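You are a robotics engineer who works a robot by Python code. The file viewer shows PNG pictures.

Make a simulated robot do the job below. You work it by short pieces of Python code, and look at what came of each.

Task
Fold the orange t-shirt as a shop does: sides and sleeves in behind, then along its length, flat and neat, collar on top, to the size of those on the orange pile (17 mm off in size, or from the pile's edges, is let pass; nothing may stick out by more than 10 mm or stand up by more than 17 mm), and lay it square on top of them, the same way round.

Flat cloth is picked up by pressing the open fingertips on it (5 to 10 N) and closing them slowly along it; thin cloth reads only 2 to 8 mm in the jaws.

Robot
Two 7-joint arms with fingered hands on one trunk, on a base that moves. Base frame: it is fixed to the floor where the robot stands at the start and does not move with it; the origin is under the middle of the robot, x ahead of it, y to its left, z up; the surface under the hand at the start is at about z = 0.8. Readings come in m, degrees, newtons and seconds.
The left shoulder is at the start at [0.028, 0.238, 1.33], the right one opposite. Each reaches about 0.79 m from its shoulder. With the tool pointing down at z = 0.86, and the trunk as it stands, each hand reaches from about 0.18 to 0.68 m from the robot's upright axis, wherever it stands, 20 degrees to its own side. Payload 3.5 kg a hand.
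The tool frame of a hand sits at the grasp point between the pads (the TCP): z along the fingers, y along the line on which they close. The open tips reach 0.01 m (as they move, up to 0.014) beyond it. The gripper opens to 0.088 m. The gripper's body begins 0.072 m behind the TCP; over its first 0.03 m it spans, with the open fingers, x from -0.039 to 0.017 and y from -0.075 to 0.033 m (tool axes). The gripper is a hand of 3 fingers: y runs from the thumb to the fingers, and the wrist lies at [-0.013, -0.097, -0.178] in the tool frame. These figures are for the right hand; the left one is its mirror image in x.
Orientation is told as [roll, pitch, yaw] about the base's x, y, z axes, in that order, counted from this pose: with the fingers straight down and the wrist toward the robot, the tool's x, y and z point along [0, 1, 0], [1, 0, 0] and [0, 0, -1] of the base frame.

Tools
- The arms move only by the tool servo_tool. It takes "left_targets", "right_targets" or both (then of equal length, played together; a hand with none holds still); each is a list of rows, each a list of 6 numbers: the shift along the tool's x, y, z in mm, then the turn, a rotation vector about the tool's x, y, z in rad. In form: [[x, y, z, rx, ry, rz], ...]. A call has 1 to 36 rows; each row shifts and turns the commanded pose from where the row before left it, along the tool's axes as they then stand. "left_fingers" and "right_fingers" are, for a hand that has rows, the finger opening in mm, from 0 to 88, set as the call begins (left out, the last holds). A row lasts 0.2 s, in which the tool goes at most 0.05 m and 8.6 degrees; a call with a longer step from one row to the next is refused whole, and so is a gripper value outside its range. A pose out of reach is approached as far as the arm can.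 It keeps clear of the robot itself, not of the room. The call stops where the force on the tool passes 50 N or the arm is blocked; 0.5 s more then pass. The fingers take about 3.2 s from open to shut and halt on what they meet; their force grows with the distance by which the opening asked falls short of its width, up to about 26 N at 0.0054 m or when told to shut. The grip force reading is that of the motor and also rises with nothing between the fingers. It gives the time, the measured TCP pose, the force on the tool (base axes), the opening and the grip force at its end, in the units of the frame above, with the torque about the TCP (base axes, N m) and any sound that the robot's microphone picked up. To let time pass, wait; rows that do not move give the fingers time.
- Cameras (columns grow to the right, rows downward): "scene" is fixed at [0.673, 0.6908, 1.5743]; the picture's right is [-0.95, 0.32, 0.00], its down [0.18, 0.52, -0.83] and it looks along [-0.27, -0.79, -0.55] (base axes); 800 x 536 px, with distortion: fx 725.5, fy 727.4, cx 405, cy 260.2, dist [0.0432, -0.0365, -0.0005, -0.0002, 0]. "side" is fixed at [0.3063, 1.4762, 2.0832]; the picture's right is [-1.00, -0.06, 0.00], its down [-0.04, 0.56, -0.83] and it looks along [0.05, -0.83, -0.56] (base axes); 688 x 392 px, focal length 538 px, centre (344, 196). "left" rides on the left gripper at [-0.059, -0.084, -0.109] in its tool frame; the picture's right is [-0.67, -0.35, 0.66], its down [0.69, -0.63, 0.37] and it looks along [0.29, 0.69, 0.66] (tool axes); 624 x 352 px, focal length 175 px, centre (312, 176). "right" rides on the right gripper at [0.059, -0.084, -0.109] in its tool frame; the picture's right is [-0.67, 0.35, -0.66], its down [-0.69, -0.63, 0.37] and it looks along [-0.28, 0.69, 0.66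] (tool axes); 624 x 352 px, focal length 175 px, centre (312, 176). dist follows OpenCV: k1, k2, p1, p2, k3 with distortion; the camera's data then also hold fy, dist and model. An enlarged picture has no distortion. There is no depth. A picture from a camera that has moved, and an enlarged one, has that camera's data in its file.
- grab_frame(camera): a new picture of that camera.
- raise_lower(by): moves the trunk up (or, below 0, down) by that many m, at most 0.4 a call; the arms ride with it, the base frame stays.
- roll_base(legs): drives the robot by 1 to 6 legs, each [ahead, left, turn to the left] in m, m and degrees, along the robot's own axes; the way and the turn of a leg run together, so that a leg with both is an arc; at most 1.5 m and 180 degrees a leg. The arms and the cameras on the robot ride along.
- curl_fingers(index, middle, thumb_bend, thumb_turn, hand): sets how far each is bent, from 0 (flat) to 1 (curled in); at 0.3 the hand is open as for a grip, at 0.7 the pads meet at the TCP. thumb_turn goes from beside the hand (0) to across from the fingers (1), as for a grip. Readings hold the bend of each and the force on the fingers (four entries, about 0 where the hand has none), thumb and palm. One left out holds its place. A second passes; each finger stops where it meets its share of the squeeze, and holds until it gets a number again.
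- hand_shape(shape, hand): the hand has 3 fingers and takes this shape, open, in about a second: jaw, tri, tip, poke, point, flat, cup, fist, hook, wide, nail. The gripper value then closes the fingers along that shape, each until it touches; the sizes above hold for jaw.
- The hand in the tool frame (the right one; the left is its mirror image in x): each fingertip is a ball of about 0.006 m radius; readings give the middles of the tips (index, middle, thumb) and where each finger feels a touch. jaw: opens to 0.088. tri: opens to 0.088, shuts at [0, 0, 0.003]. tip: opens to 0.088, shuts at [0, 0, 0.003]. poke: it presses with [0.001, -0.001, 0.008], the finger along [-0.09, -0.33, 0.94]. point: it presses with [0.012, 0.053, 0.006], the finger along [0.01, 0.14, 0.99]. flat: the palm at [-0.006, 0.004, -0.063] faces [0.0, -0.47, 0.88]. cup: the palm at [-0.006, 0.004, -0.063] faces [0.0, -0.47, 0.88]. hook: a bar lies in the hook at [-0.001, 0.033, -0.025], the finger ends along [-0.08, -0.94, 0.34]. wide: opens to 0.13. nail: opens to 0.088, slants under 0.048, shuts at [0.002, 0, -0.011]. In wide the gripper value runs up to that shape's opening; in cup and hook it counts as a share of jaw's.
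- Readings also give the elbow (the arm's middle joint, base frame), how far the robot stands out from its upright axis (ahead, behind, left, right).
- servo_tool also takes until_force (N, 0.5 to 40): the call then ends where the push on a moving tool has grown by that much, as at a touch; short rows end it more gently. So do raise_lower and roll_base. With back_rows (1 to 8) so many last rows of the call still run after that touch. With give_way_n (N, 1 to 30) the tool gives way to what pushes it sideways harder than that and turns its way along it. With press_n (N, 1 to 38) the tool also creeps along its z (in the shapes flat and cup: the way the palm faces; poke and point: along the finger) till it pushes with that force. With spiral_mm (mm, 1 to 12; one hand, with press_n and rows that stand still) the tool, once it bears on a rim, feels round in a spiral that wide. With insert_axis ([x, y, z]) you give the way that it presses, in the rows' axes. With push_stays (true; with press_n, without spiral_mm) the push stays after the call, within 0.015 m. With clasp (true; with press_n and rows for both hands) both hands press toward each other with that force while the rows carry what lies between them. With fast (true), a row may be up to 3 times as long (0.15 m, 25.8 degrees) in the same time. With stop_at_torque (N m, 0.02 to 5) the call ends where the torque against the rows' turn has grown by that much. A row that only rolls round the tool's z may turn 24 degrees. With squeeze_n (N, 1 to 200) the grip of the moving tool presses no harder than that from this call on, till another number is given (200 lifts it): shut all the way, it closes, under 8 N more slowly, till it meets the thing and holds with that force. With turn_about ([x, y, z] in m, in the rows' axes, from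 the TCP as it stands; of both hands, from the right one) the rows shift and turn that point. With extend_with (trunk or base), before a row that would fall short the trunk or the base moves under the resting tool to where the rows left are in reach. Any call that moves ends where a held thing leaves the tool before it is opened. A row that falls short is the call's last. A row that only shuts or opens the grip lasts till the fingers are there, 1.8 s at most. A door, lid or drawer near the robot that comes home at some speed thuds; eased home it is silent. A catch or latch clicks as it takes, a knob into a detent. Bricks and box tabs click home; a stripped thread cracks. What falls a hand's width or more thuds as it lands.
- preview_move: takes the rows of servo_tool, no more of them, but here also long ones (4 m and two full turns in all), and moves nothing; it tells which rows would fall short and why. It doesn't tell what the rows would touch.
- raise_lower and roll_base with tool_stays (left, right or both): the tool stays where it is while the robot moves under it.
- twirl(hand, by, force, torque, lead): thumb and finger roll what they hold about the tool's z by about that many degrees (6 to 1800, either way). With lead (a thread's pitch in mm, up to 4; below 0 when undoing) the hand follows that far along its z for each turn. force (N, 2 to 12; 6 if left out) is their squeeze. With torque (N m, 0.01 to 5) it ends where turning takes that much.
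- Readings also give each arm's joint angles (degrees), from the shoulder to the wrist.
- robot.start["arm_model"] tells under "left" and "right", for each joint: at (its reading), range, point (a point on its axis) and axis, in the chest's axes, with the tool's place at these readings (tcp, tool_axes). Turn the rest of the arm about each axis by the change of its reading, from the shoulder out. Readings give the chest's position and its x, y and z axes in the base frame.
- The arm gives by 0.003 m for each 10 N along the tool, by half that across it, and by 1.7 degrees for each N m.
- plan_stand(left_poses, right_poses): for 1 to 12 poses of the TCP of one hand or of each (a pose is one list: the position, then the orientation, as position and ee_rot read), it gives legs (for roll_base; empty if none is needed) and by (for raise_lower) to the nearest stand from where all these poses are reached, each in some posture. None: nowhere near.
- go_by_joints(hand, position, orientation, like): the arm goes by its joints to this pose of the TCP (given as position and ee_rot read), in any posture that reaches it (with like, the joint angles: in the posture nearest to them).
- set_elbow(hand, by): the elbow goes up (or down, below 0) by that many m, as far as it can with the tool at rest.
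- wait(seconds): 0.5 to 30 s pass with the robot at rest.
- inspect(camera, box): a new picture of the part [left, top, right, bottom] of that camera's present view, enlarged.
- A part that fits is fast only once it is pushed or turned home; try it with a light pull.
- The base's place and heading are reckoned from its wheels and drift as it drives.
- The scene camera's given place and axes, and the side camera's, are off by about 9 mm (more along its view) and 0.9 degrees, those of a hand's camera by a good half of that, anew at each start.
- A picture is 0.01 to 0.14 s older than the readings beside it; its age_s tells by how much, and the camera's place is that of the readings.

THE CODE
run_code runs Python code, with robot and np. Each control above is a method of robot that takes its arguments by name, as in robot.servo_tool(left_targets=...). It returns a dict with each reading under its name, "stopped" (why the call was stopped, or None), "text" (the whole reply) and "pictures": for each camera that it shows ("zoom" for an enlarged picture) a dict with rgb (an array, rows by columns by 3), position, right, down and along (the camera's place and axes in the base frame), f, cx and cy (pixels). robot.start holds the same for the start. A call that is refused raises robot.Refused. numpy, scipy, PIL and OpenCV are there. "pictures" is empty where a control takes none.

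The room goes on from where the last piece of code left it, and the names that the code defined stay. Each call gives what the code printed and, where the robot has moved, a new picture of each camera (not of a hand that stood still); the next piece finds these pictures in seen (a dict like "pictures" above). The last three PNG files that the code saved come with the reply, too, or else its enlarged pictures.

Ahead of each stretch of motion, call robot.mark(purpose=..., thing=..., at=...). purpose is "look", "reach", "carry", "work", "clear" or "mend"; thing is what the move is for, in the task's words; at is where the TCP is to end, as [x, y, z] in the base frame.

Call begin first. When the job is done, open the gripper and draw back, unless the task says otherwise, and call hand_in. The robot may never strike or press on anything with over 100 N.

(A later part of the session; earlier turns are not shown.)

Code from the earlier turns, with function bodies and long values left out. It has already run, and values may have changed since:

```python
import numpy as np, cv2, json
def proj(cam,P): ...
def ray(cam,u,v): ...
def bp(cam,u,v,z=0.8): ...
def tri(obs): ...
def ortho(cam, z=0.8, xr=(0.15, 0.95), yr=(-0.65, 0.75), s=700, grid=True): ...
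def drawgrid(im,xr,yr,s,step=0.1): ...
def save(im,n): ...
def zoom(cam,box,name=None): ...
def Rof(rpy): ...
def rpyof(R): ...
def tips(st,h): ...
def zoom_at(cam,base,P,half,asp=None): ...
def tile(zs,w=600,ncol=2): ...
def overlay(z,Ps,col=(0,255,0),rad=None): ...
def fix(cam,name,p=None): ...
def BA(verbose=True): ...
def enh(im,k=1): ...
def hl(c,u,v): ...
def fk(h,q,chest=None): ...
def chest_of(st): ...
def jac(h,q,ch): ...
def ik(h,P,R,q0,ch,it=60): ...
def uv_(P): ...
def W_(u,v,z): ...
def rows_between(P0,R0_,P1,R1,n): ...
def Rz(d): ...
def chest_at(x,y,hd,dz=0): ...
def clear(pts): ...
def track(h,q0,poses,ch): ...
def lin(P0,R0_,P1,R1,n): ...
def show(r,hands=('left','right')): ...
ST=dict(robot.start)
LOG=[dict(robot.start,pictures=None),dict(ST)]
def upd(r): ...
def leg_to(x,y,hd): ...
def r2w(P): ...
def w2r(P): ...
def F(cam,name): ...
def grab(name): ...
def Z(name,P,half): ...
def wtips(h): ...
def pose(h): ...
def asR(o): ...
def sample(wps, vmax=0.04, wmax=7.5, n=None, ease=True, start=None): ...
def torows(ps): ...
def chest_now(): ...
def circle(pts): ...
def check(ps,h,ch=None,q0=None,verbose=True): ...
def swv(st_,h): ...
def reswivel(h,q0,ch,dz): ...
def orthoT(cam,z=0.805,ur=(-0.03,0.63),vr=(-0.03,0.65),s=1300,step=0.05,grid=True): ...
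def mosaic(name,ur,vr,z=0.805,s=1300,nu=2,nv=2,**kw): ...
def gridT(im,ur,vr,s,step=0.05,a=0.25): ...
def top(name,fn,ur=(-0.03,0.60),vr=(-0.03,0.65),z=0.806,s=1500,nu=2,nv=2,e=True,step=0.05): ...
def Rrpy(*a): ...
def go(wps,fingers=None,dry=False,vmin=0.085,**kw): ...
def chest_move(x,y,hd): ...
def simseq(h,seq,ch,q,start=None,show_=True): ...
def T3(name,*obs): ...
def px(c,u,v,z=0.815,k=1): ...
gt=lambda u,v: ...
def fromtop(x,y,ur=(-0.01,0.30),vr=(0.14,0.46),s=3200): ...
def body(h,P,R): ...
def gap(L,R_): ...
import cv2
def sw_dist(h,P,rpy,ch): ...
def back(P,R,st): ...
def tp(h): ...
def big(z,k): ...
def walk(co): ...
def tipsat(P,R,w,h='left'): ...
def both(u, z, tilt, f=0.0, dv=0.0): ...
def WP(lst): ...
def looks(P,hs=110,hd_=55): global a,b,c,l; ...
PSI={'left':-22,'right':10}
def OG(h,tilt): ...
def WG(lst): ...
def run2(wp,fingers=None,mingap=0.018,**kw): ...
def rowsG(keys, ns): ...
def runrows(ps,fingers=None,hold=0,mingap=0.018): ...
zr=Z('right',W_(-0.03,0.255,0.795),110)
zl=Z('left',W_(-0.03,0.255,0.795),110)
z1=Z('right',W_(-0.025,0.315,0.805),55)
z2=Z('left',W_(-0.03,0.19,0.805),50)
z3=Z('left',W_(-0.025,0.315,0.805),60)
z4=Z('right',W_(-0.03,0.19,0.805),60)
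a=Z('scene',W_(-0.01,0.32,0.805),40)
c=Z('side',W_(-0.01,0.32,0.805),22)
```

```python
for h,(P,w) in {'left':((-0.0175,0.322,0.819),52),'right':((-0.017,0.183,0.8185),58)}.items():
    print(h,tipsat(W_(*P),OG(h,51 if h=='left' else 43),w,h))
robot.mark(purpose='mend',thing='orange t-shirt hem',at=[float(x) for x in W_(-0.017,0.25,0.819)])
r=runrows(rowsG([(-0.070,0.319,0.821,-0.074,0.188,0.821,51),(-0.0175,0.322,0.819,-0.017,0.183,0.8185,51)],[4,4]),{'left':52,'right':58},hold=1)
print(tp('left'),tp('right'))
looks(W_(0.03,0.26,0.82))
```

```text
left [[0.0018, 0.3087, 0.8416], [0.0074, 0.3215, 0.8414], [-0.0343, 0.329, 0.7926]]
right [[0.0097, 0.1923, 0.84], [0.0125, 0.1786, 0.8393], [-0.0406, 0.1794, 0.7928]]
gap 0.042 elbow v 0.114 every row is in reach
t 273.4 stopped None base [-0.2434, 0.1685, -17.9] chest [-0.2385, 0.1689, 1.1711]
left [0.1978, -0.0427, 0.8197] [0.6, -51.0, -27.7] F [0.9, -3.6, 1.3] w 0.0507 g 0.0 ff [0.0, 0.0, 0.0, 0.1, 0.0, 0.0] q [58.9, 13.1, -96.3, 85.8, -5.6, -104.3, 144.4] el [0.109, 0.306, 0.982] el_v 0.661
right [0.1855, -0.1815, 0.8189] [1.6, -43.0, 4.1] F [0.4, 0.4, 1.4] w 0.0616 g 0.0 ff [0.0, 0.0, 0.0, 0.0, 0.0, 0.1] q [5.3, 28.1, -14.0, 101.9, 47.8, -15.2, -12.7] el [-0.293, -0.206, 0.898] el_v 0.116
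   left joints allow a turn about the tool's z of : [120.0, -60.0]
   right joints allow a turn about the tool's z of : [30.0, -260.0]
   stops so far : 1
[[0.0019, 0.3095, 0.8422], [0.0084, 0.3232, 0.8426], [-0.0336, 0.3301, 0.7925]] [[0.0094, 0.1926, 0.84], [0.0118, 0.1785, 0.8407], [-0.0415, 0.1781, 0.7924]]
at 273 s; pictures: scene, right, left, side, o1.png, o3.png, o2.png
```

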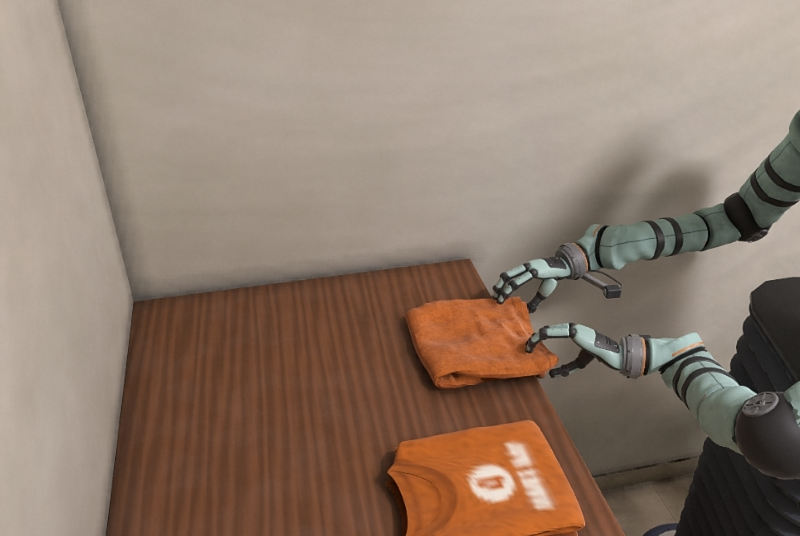

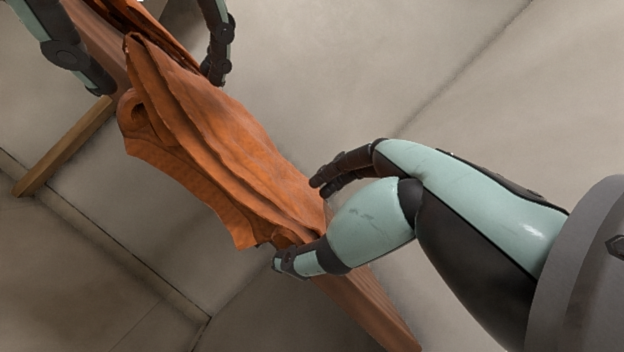

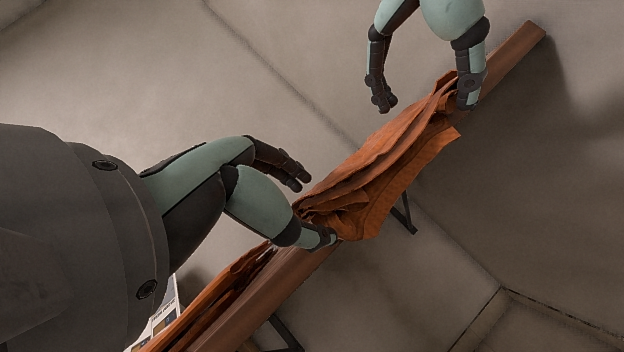

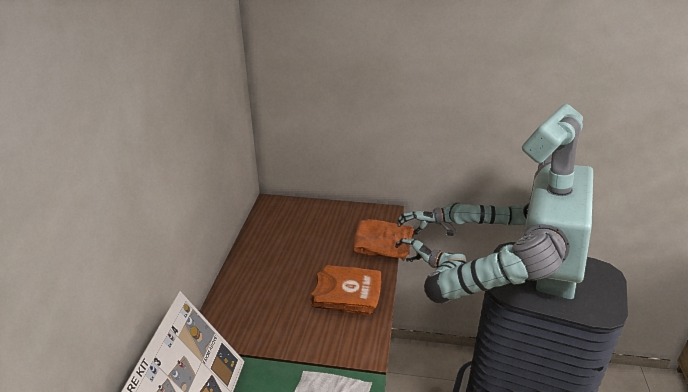

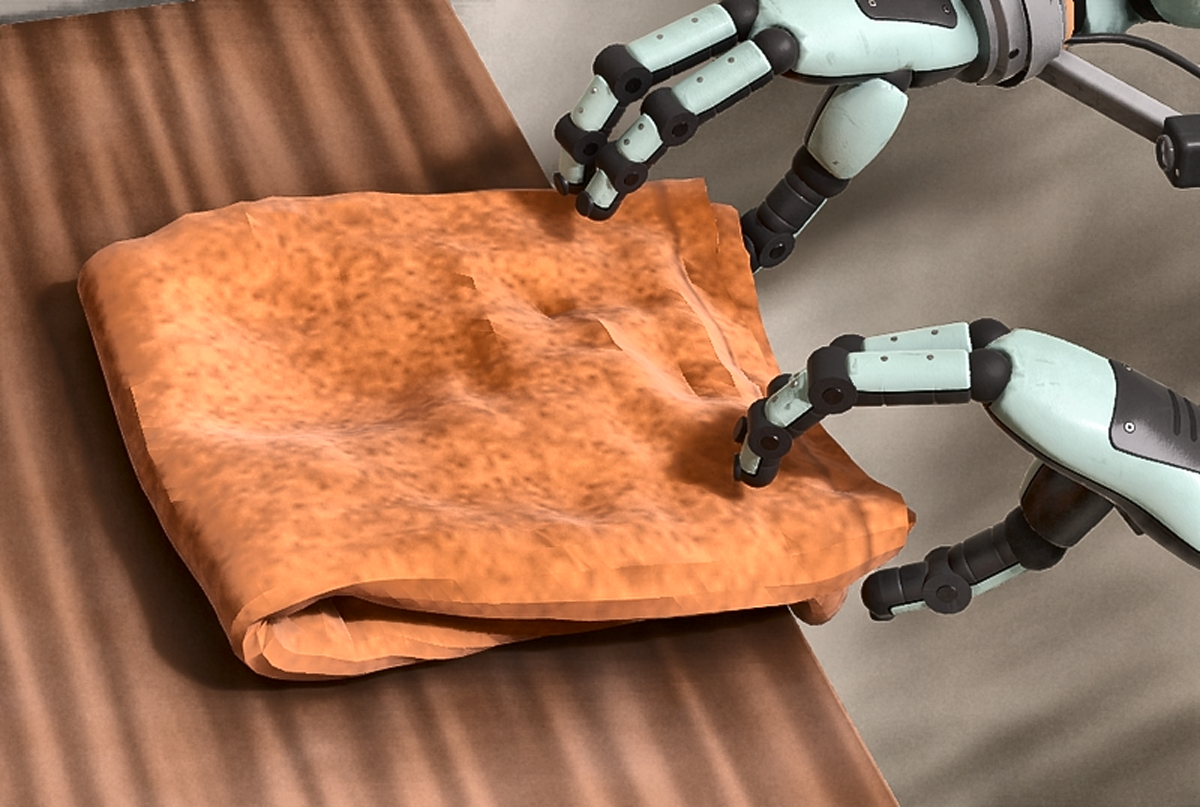

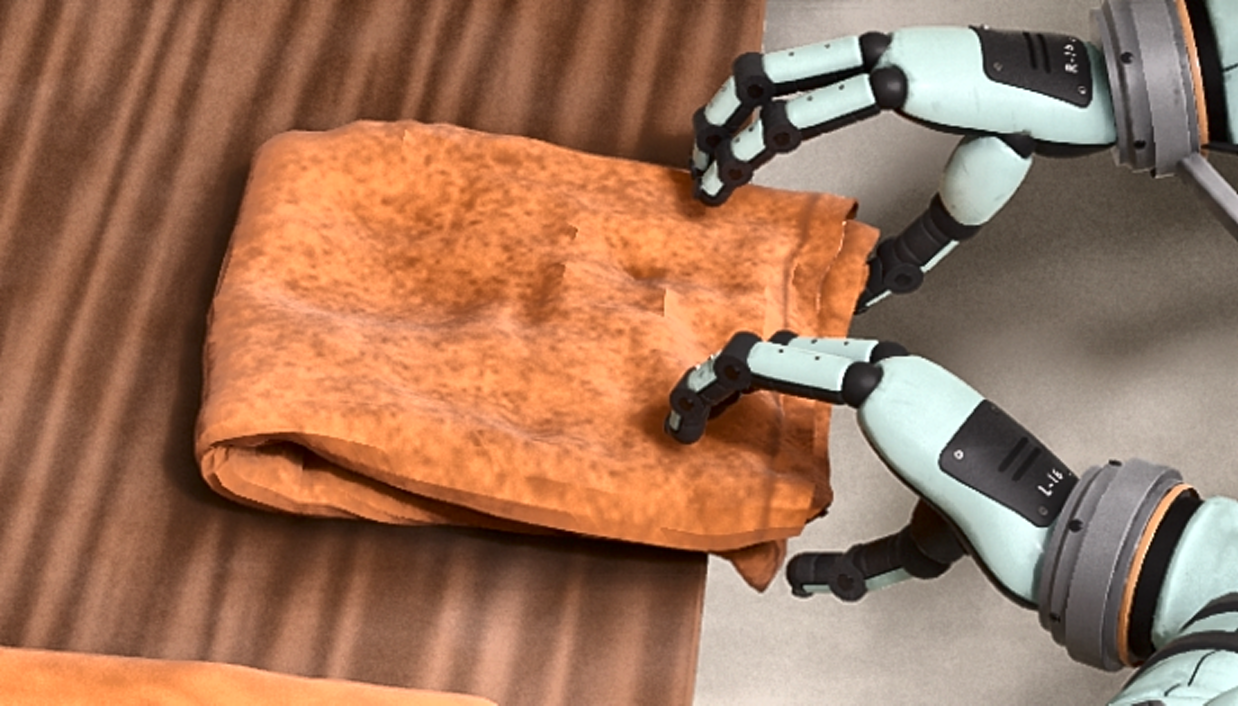

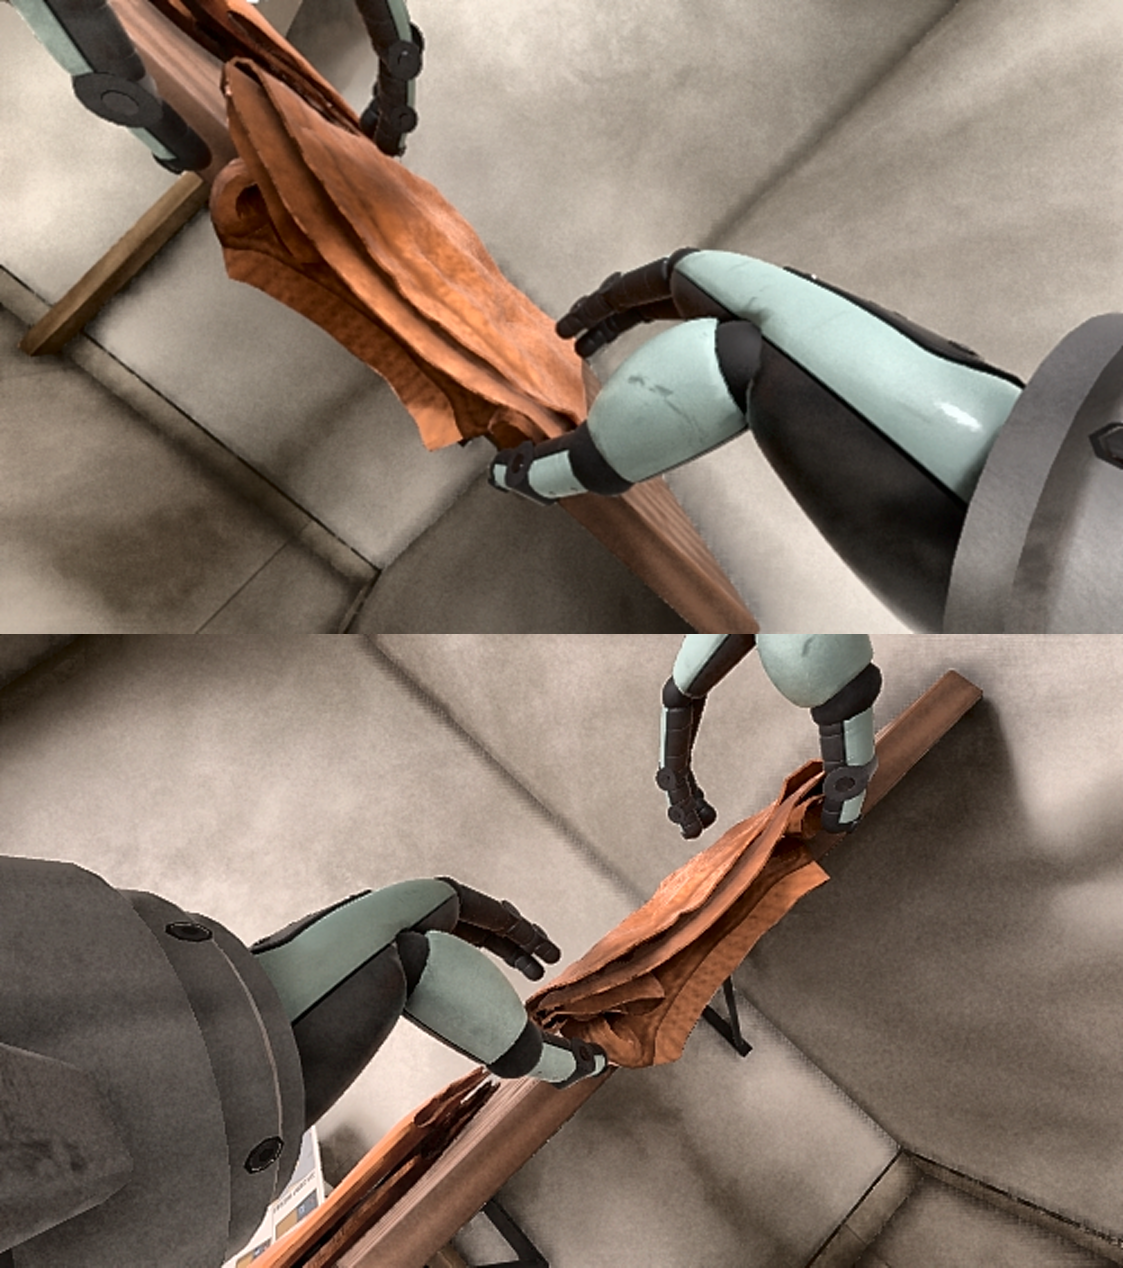

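```python
for nm,(sa,sc) in {'tip':((882,595),(808,572)),'j1':((948,592),(848,582)),'j2':((1035,535),(925,545))}.items():
    p=T3(nm,(a,*sa,1.5),(c,*sc,1.8)); P_,R_=pose('left'); print('   tool',np.round(R_.T@(p-P_),4))
r=runrows(rowsG([(-0.017,0.321,0.829,-0.023,0.186,0.828,51)],[10]),{'left':0,'right':0},hold=3)
print(tp('left'),tp('right'))
looks(W_(0.03,0.26,0.82))
```

```text
tip [-0.035  0.323] z 0.7895 [0.001 0.001]
   tool [-0.006 -0.034  0.006]
j1 [-0.048  0.337] z 0.7995 [0. 0.]
   tool [ 0.002 -0.037 -0.014]
j2 [-0.071  0.339] z 0.8189 [0.001 0.001]
   tool [-0.005 -0.036 -0.043]
gap 0.05 elbow v 0.117 every row is in reach
t 276.5 stopped None base [-0.2434, 0.1685, -17.9] chest [-0.2384, 0.1689, 1.1711]
left [0.1978, -0.0436, 0.8292] [0.7, -50.9, -27.3] F [2.1, -2.2, -1.1] w 0.0 g 25.9 ff [0.0, 0.1, 0.0, 0.0, 0.1, 0.0] q [59.1, 13.4, -94.9, 87.4, -4.8, -105.2, 142.9] el [0.11, 0.307, 0.984] el_v 0.662
right [0.1794, -0.1785, 0.8275] [1.6, -43.0, 4.2] F [0.6, 0.3, 0.5] w 0.0 g 26.2 ff [0.0, 0.2, 0.0, 0.0, 0.1, 0.1] q [3.9, 27.2, -12.6, 104.8, 47.1, -17.7, -11.5] el [-0.299, -0.201, 0.896] el_v 0.12
   left_mean force : [2.09, -2.24, -1.16]
   right_mean force : [0.72, 0.34, 0.44]
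   left joints allow a turn about the tool's z of : [120.0, -60.0]
   right joints allow a turn about the tool's z of : [30.0, -260.0]
   stops so far : 1
[[-0.0151, 0.3152, 0.8284], [-0.0109, 0.3294, 0.8263], [-0.0212, 0.3222, 0.8193]] [[-0.0214, 0.1907, 0.8264], [-0.0183, 0.176, 0.8248], [-0.0292, 0.1838, 0.8181]]
at 278 s; pictures: scene, right, left, side, o1.png, o3.png, o2.png
```

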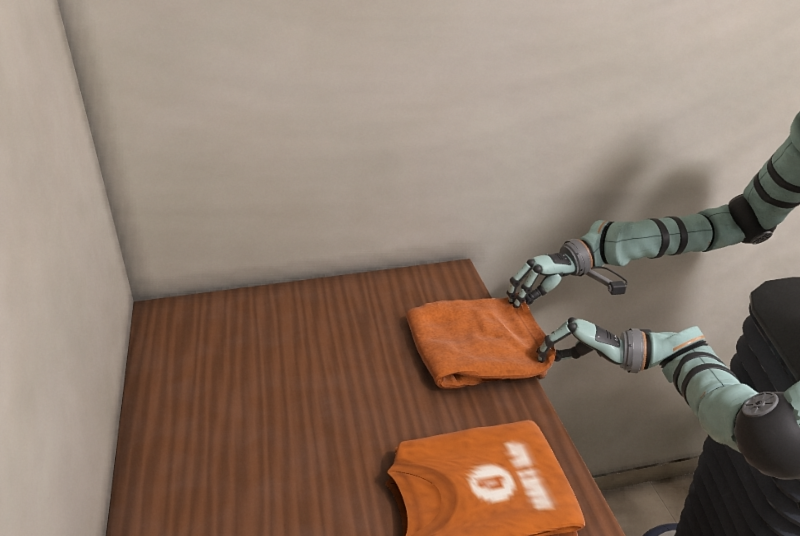

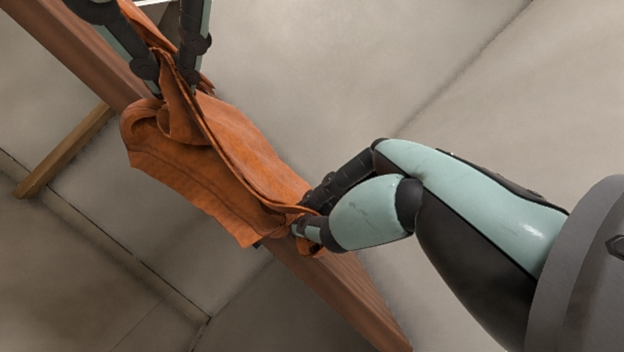

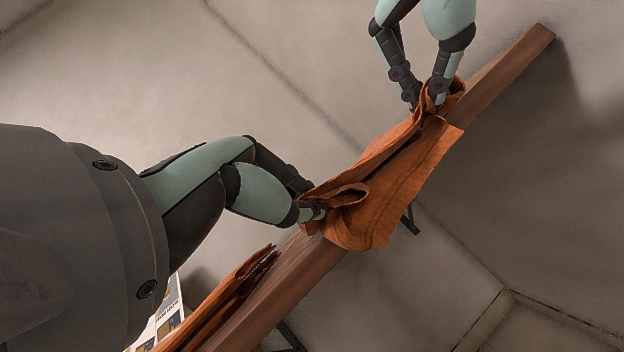

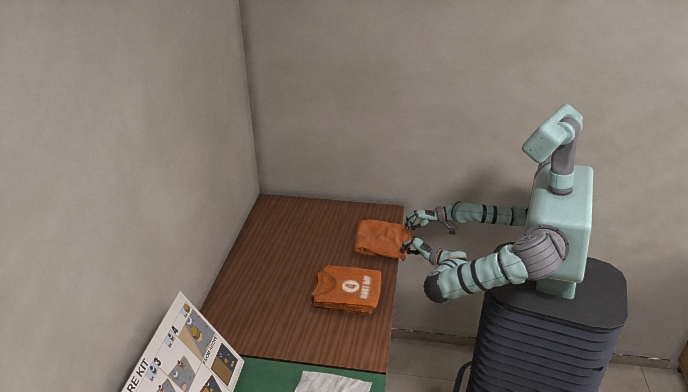

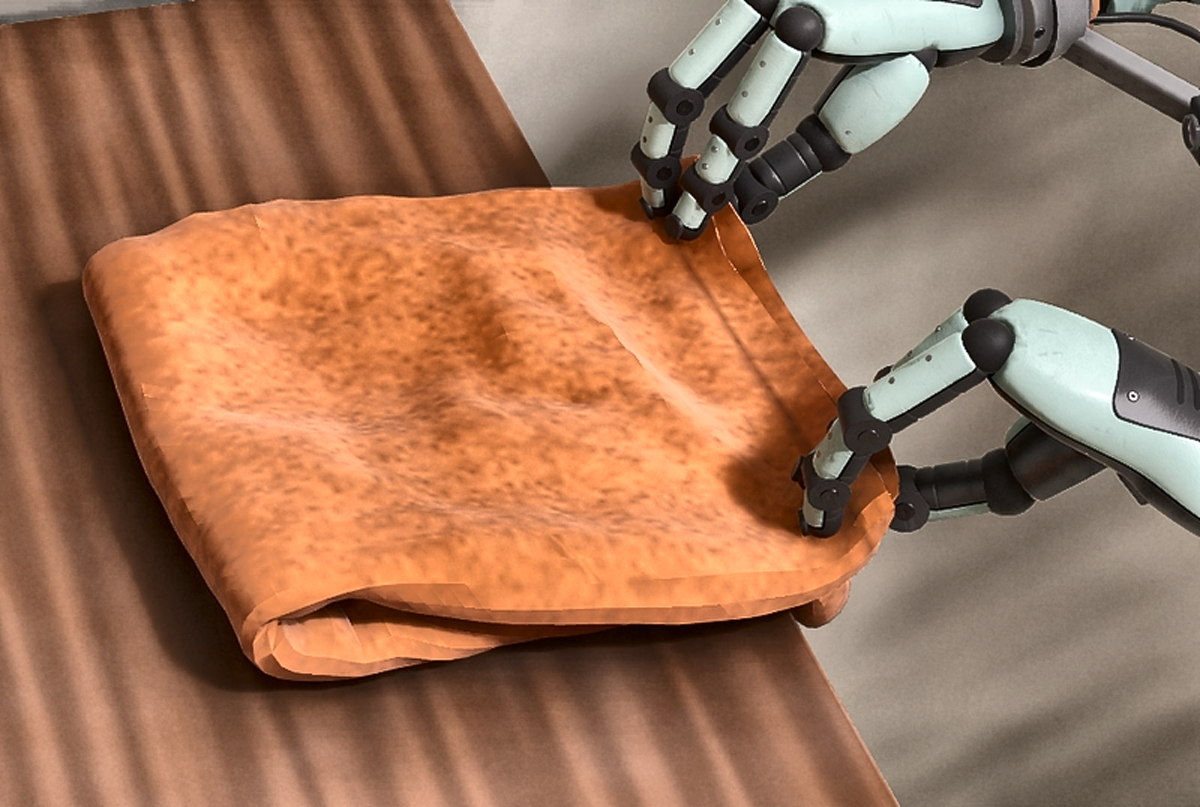

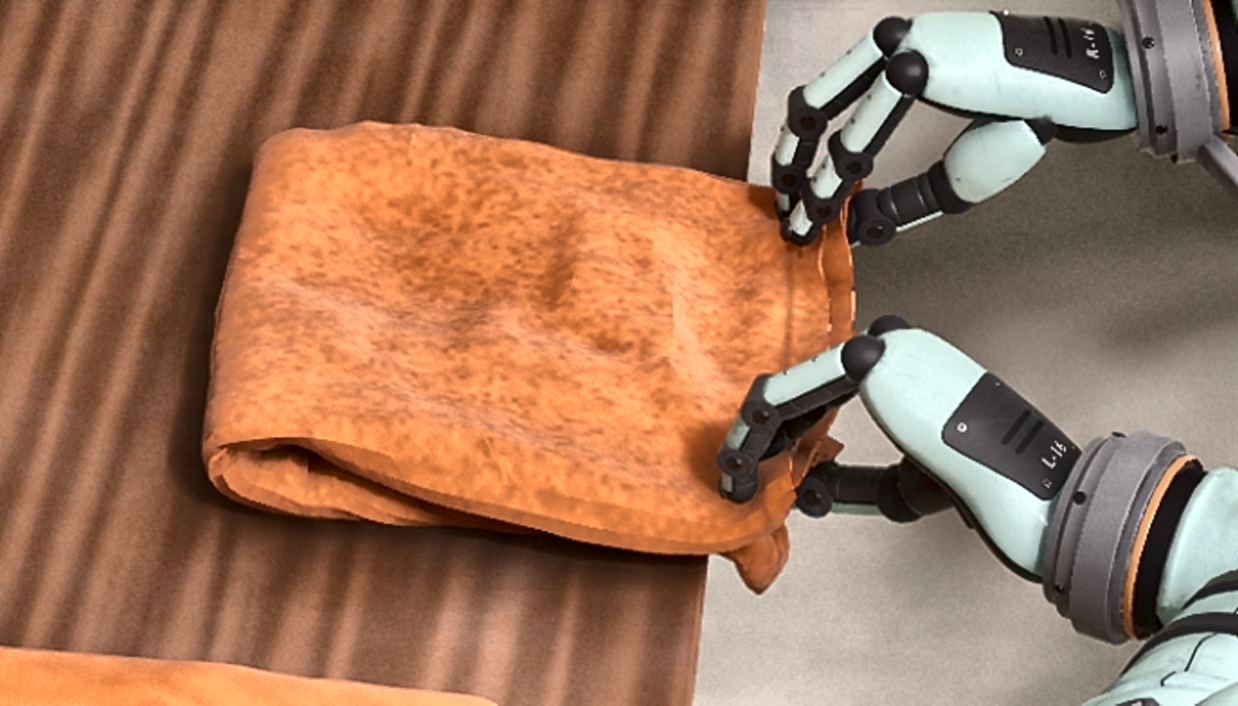

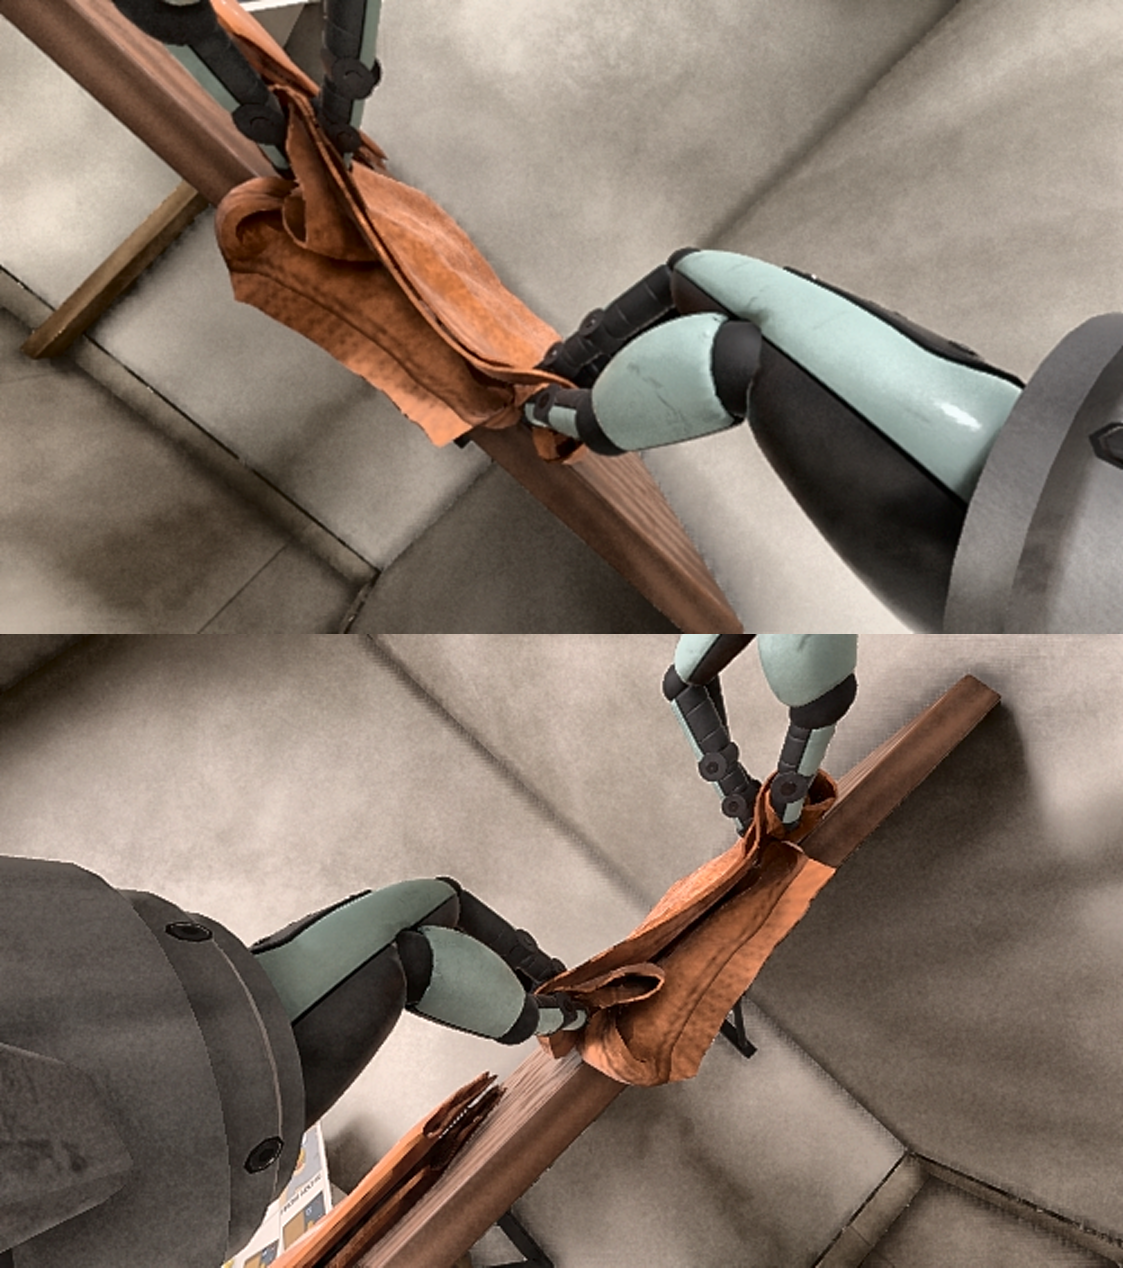

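```python
r=run2(WG([(0.012,0.320,0.875,0.010,0.185,0.875,46),(0.065,0.320,0.935,0.065,0.185,0.935,33),(0.135,0.320,0.98,0.137,0.185,0.982,18)]),vmax=0.028,wmax=5)
looks(W_(0.08,0.26,0.87),130,62)
```

```text
right rows 11 maxerr 0.0000 end q [ 56.  24.  -7.  76.  62. -86.  27.] elbow [-0.043 -0.217  1.015] min elbow v 0.118 worst-case v -0.015 swivel end 27
left rows 11 maxerr 0.0000 end q [ 85.  29. -76.  82.  47. -69. 109.] elbow [0.188 0.323 1.143] min elbow v 0.663 worst-case v 0.385 swivel end -89
gap 0.051 every row is in reach
t 282.9 stopped None base [-0.2434, 0.1685, -17.9] chest [-0.2362, 0.1687, 1.1711]
left [0.3495, -0.0577, 0.9803] [-12.6, -19.5, -19.7] F [-0.8, -0.9, 2.4] w 0.0 g 25.9 ff [0.0, 0.1, 0.0, 0.1, 0.0, 0.0] q [85.5, 30.1, -75.9, 83.7, 46.9, -69.3, 109.5] el [0.186, 0.325, 1.145] el_v 0.686
right [0.3396, -0.1932, 0.9825] [6.6, -10.6, 1.2] F [-0.6, 1.4, 1.1] w 0.0 g 25.9 ff [0.0, 0.0, 0.0, 0.1, 0.1, 0.0] q [55.1, 23.8, -6.8, 77.5, 62.3, -87.2, 28.0] el [-0.049, -0.218, 1.013] el_v 0.125
   left joints allow a turn about the tool's z of : [50.0, -90.0]
   right joints allow a turn about the tool's z of : [110.0, -60.0]
   stops so far : 1
at 283 s; pictures: scene, right, left, side, o1.png, o3.png, o2.png
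```

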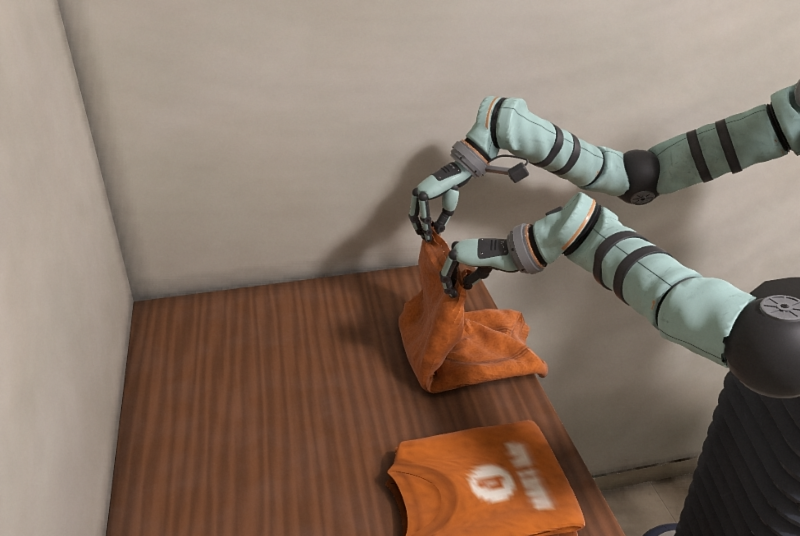

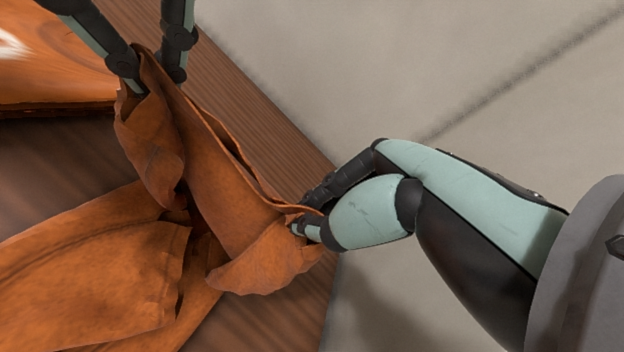

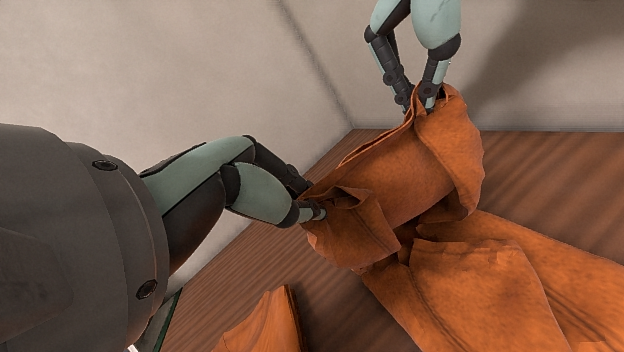

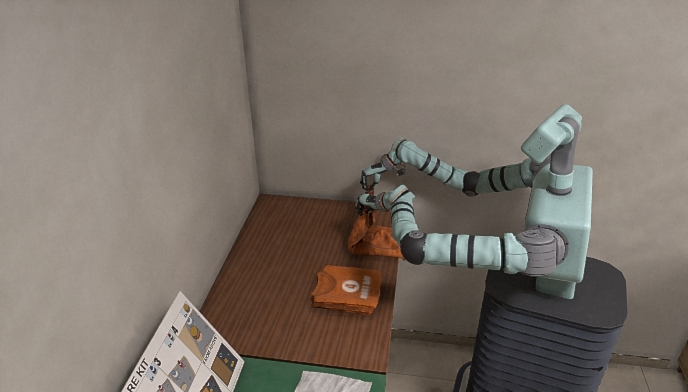

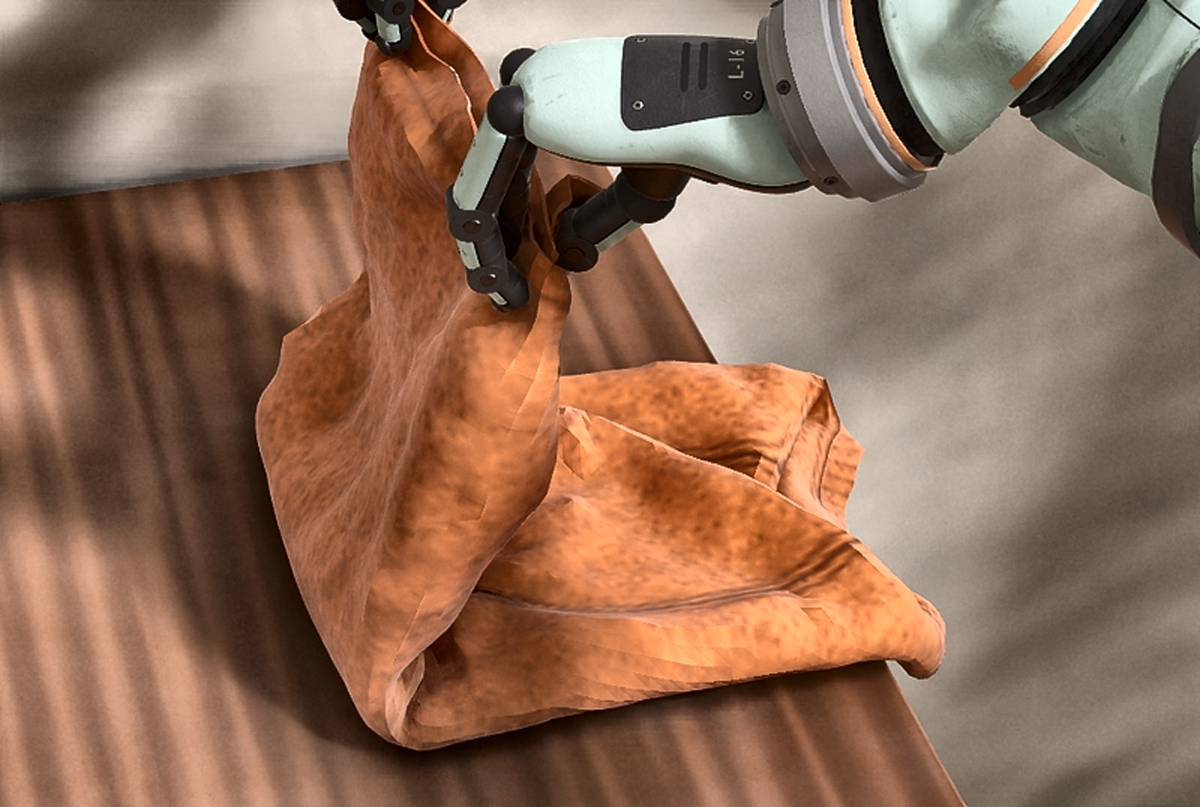

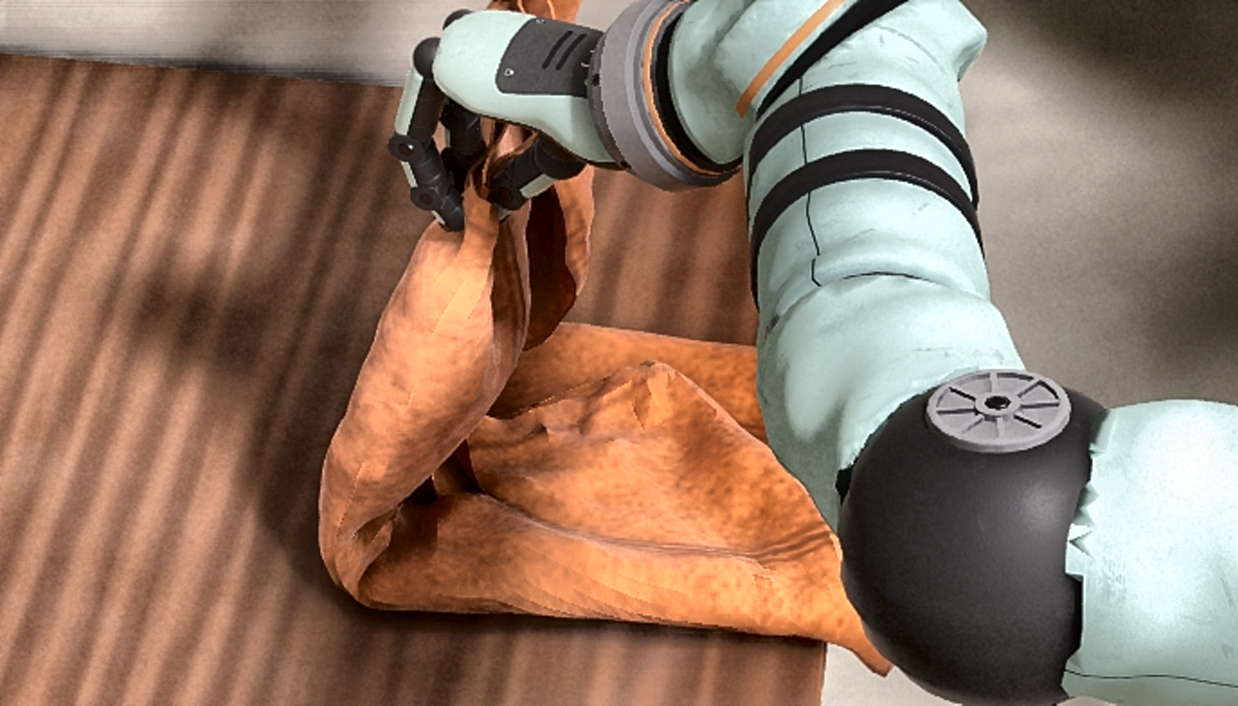

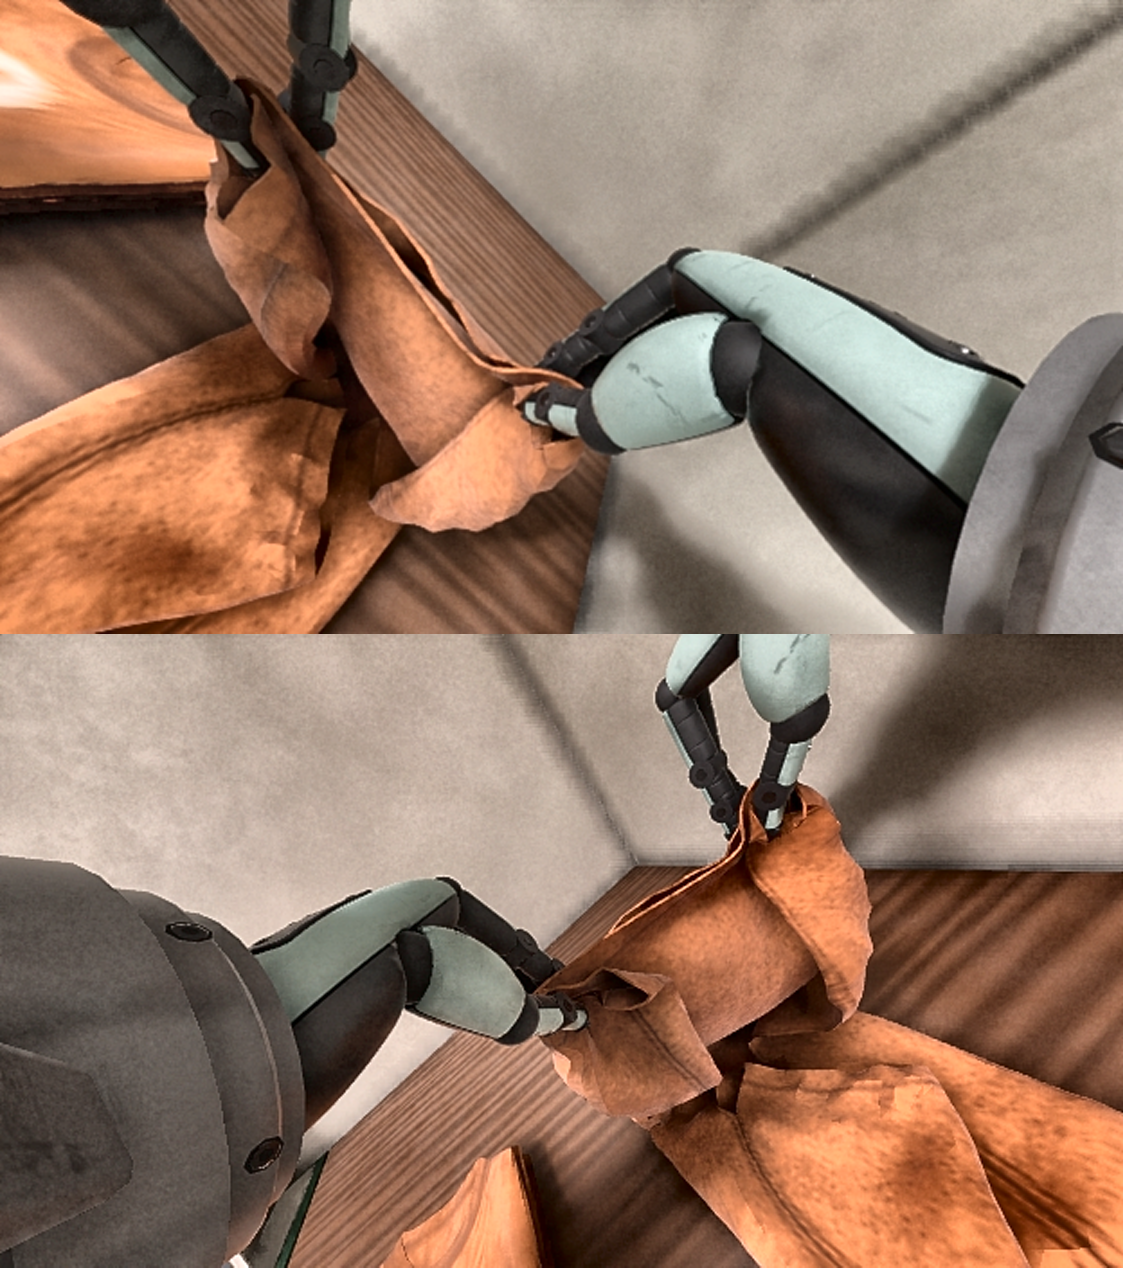

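```python
i1=top('scene',None,ur=(-0.06,0.24),vr=(0.10,0.40),z=0.808,s=2400,step=0.02)
i2=top('left',None,ur=(-0.06,0.24),vr=(0.10,0.40),z=0.808,s=2400,step=0.02)
i3=top('right',None,ur=(-0.06,0.24),vr=(0.10,0.40),z=0.808,s=2400,step=0.02)
i4=top('side',None,ur=(-0.06,0.24),vr=(0.10,0.40),z=0.808,s=2400,step=0.02)
save(np.vstack([np.hstack([i1,i4]),np.hstack([i2,i3])]),'o1.png')
```

```text
at 283 s; pictures: o1.png
```

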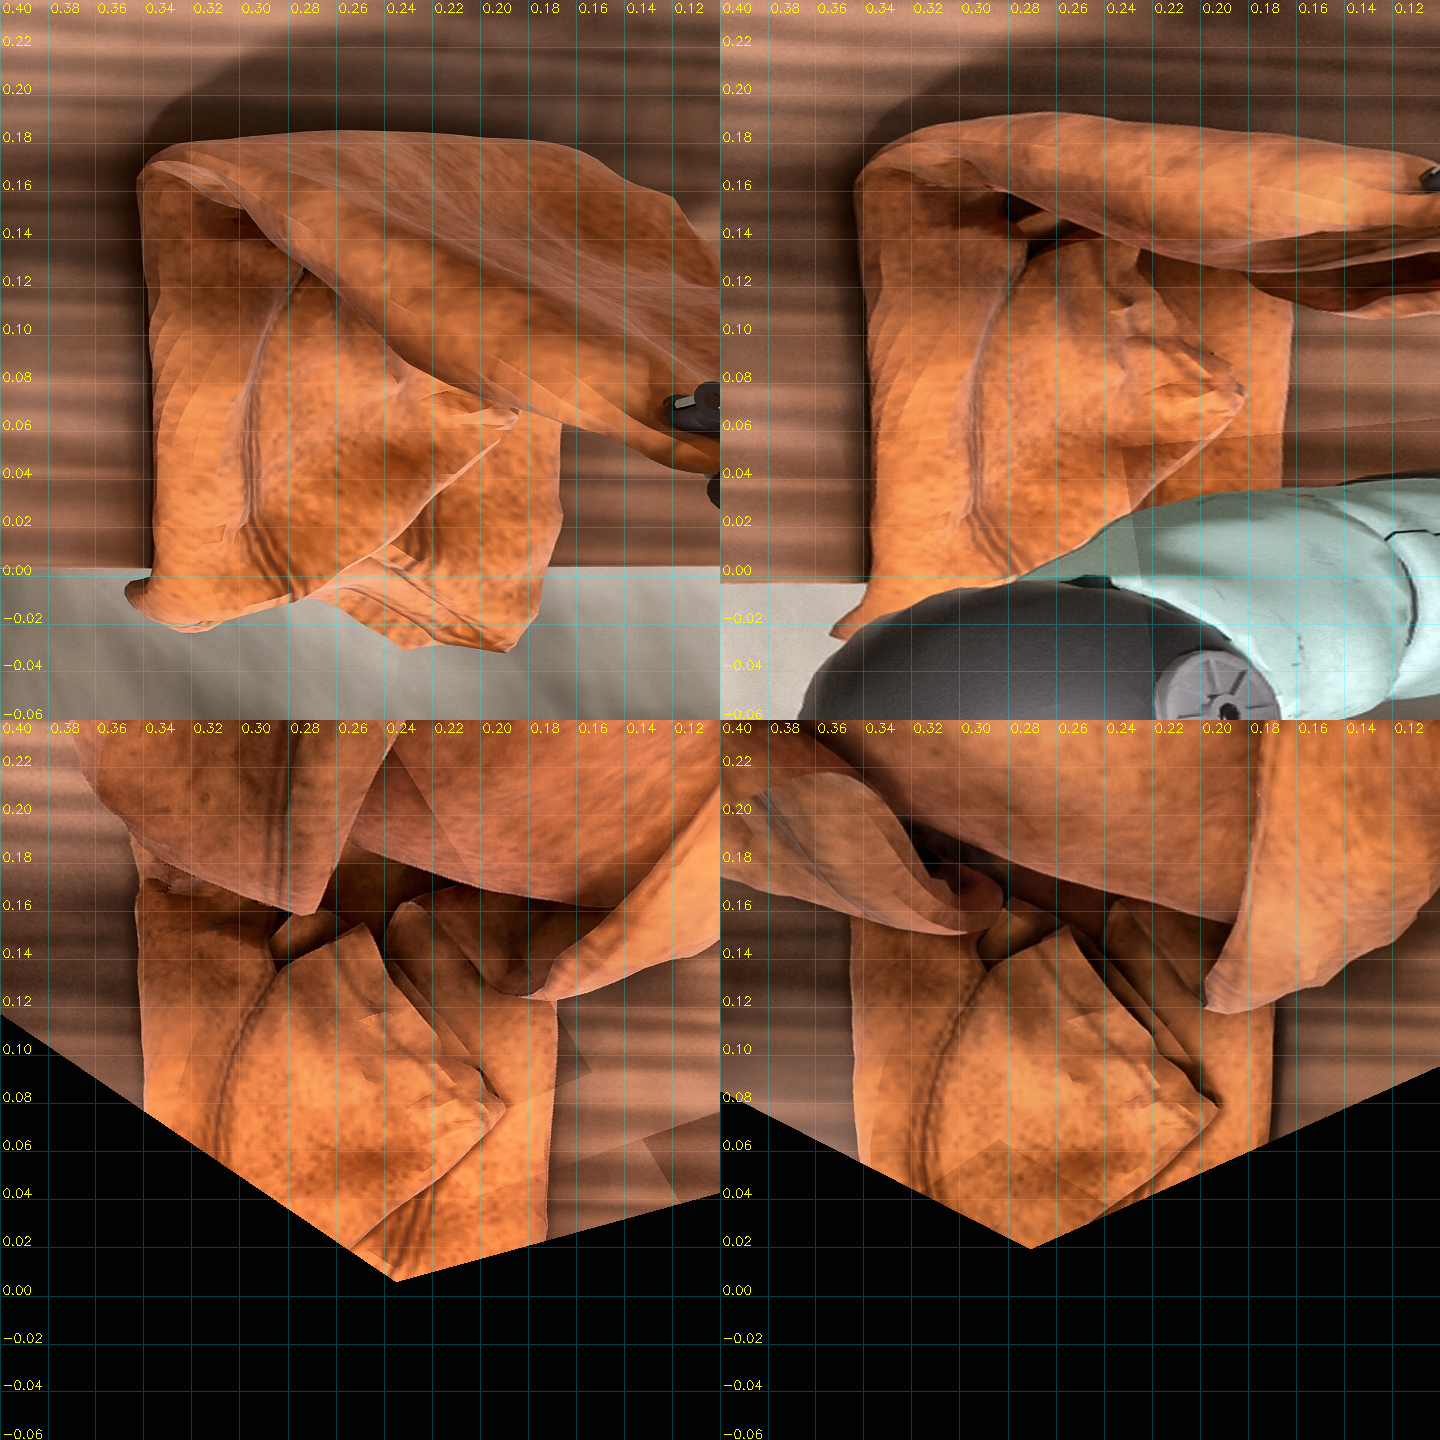

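```python
r=run2(WG([(0.138,0.321,0.958,0.140,0.186,0.958,20),(0.078,0.322,0.905,0.080,0.187,0.905,35),(0.030,0.322,0.866,0.031,0.187,0.866,46),(0.002,0.322,0.840,0.001,0.187,0.839,51)]),vmax=0.022,wmax=5)
looks(W_(0.05,0.26,0.82))
```

```text
right rows 12 maxerr 0.0000 end q [  8.  25. -12. 102.  47. -21. -10.] elbow [-0.27  -0.197  0.893] min elbow v 0.126 worst-case v -0.005 swivel end 33
left rows 12 maxerr 0.0000 end q [  59.   15.  -92.   87.   -7. -100.  139.] elbow [0.12  0.314 0.987] min elbow v 0.669 worst-case v 0.387 swivel end -76
gap 0.051 every row is in reach
t 286.0 stopped None base [-0.2434, 0.1685, -17.9] chest [-0.2382, 0.1688, 1.1712]
left [0.2164, -0.0451, 0.8399] [0.9, -50.9, -27.5] F [2.8, -1.8, 1.1] w 0.0 g 26.1 ff [0.0, 0.0, 0.0, 0.1, 0.0, 0.0] q [58.5, 15.1, -91.0, 87.5, -7.7, -100.2, 138.3] el [0.114, 0.315, 0.985] el_v 0.67
right [0.2035, -0.1797, 0.8391] [2.0, -43.3, 3.8] F [0.0, -0.4, -1.1] w 0.0 g 26.4 ff [0.0, 0.0, 0.1, 0.1, 0.0, 0.0] q [8.0, 26.2, -12.3, 102.5, 46.1, -19.8, -9.0] el [-0.276, -0.202, 0.895] el_v 0.121
   left joints allow a turn about the tool's z of : [140.0, -60.0]
   right joints allow a turn about the tool's z of : [30.0, -260.0]
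   stops so far : 1
at 286 s; pictures: scene, right, left, side, o1.png, o3.png, o2.png
```

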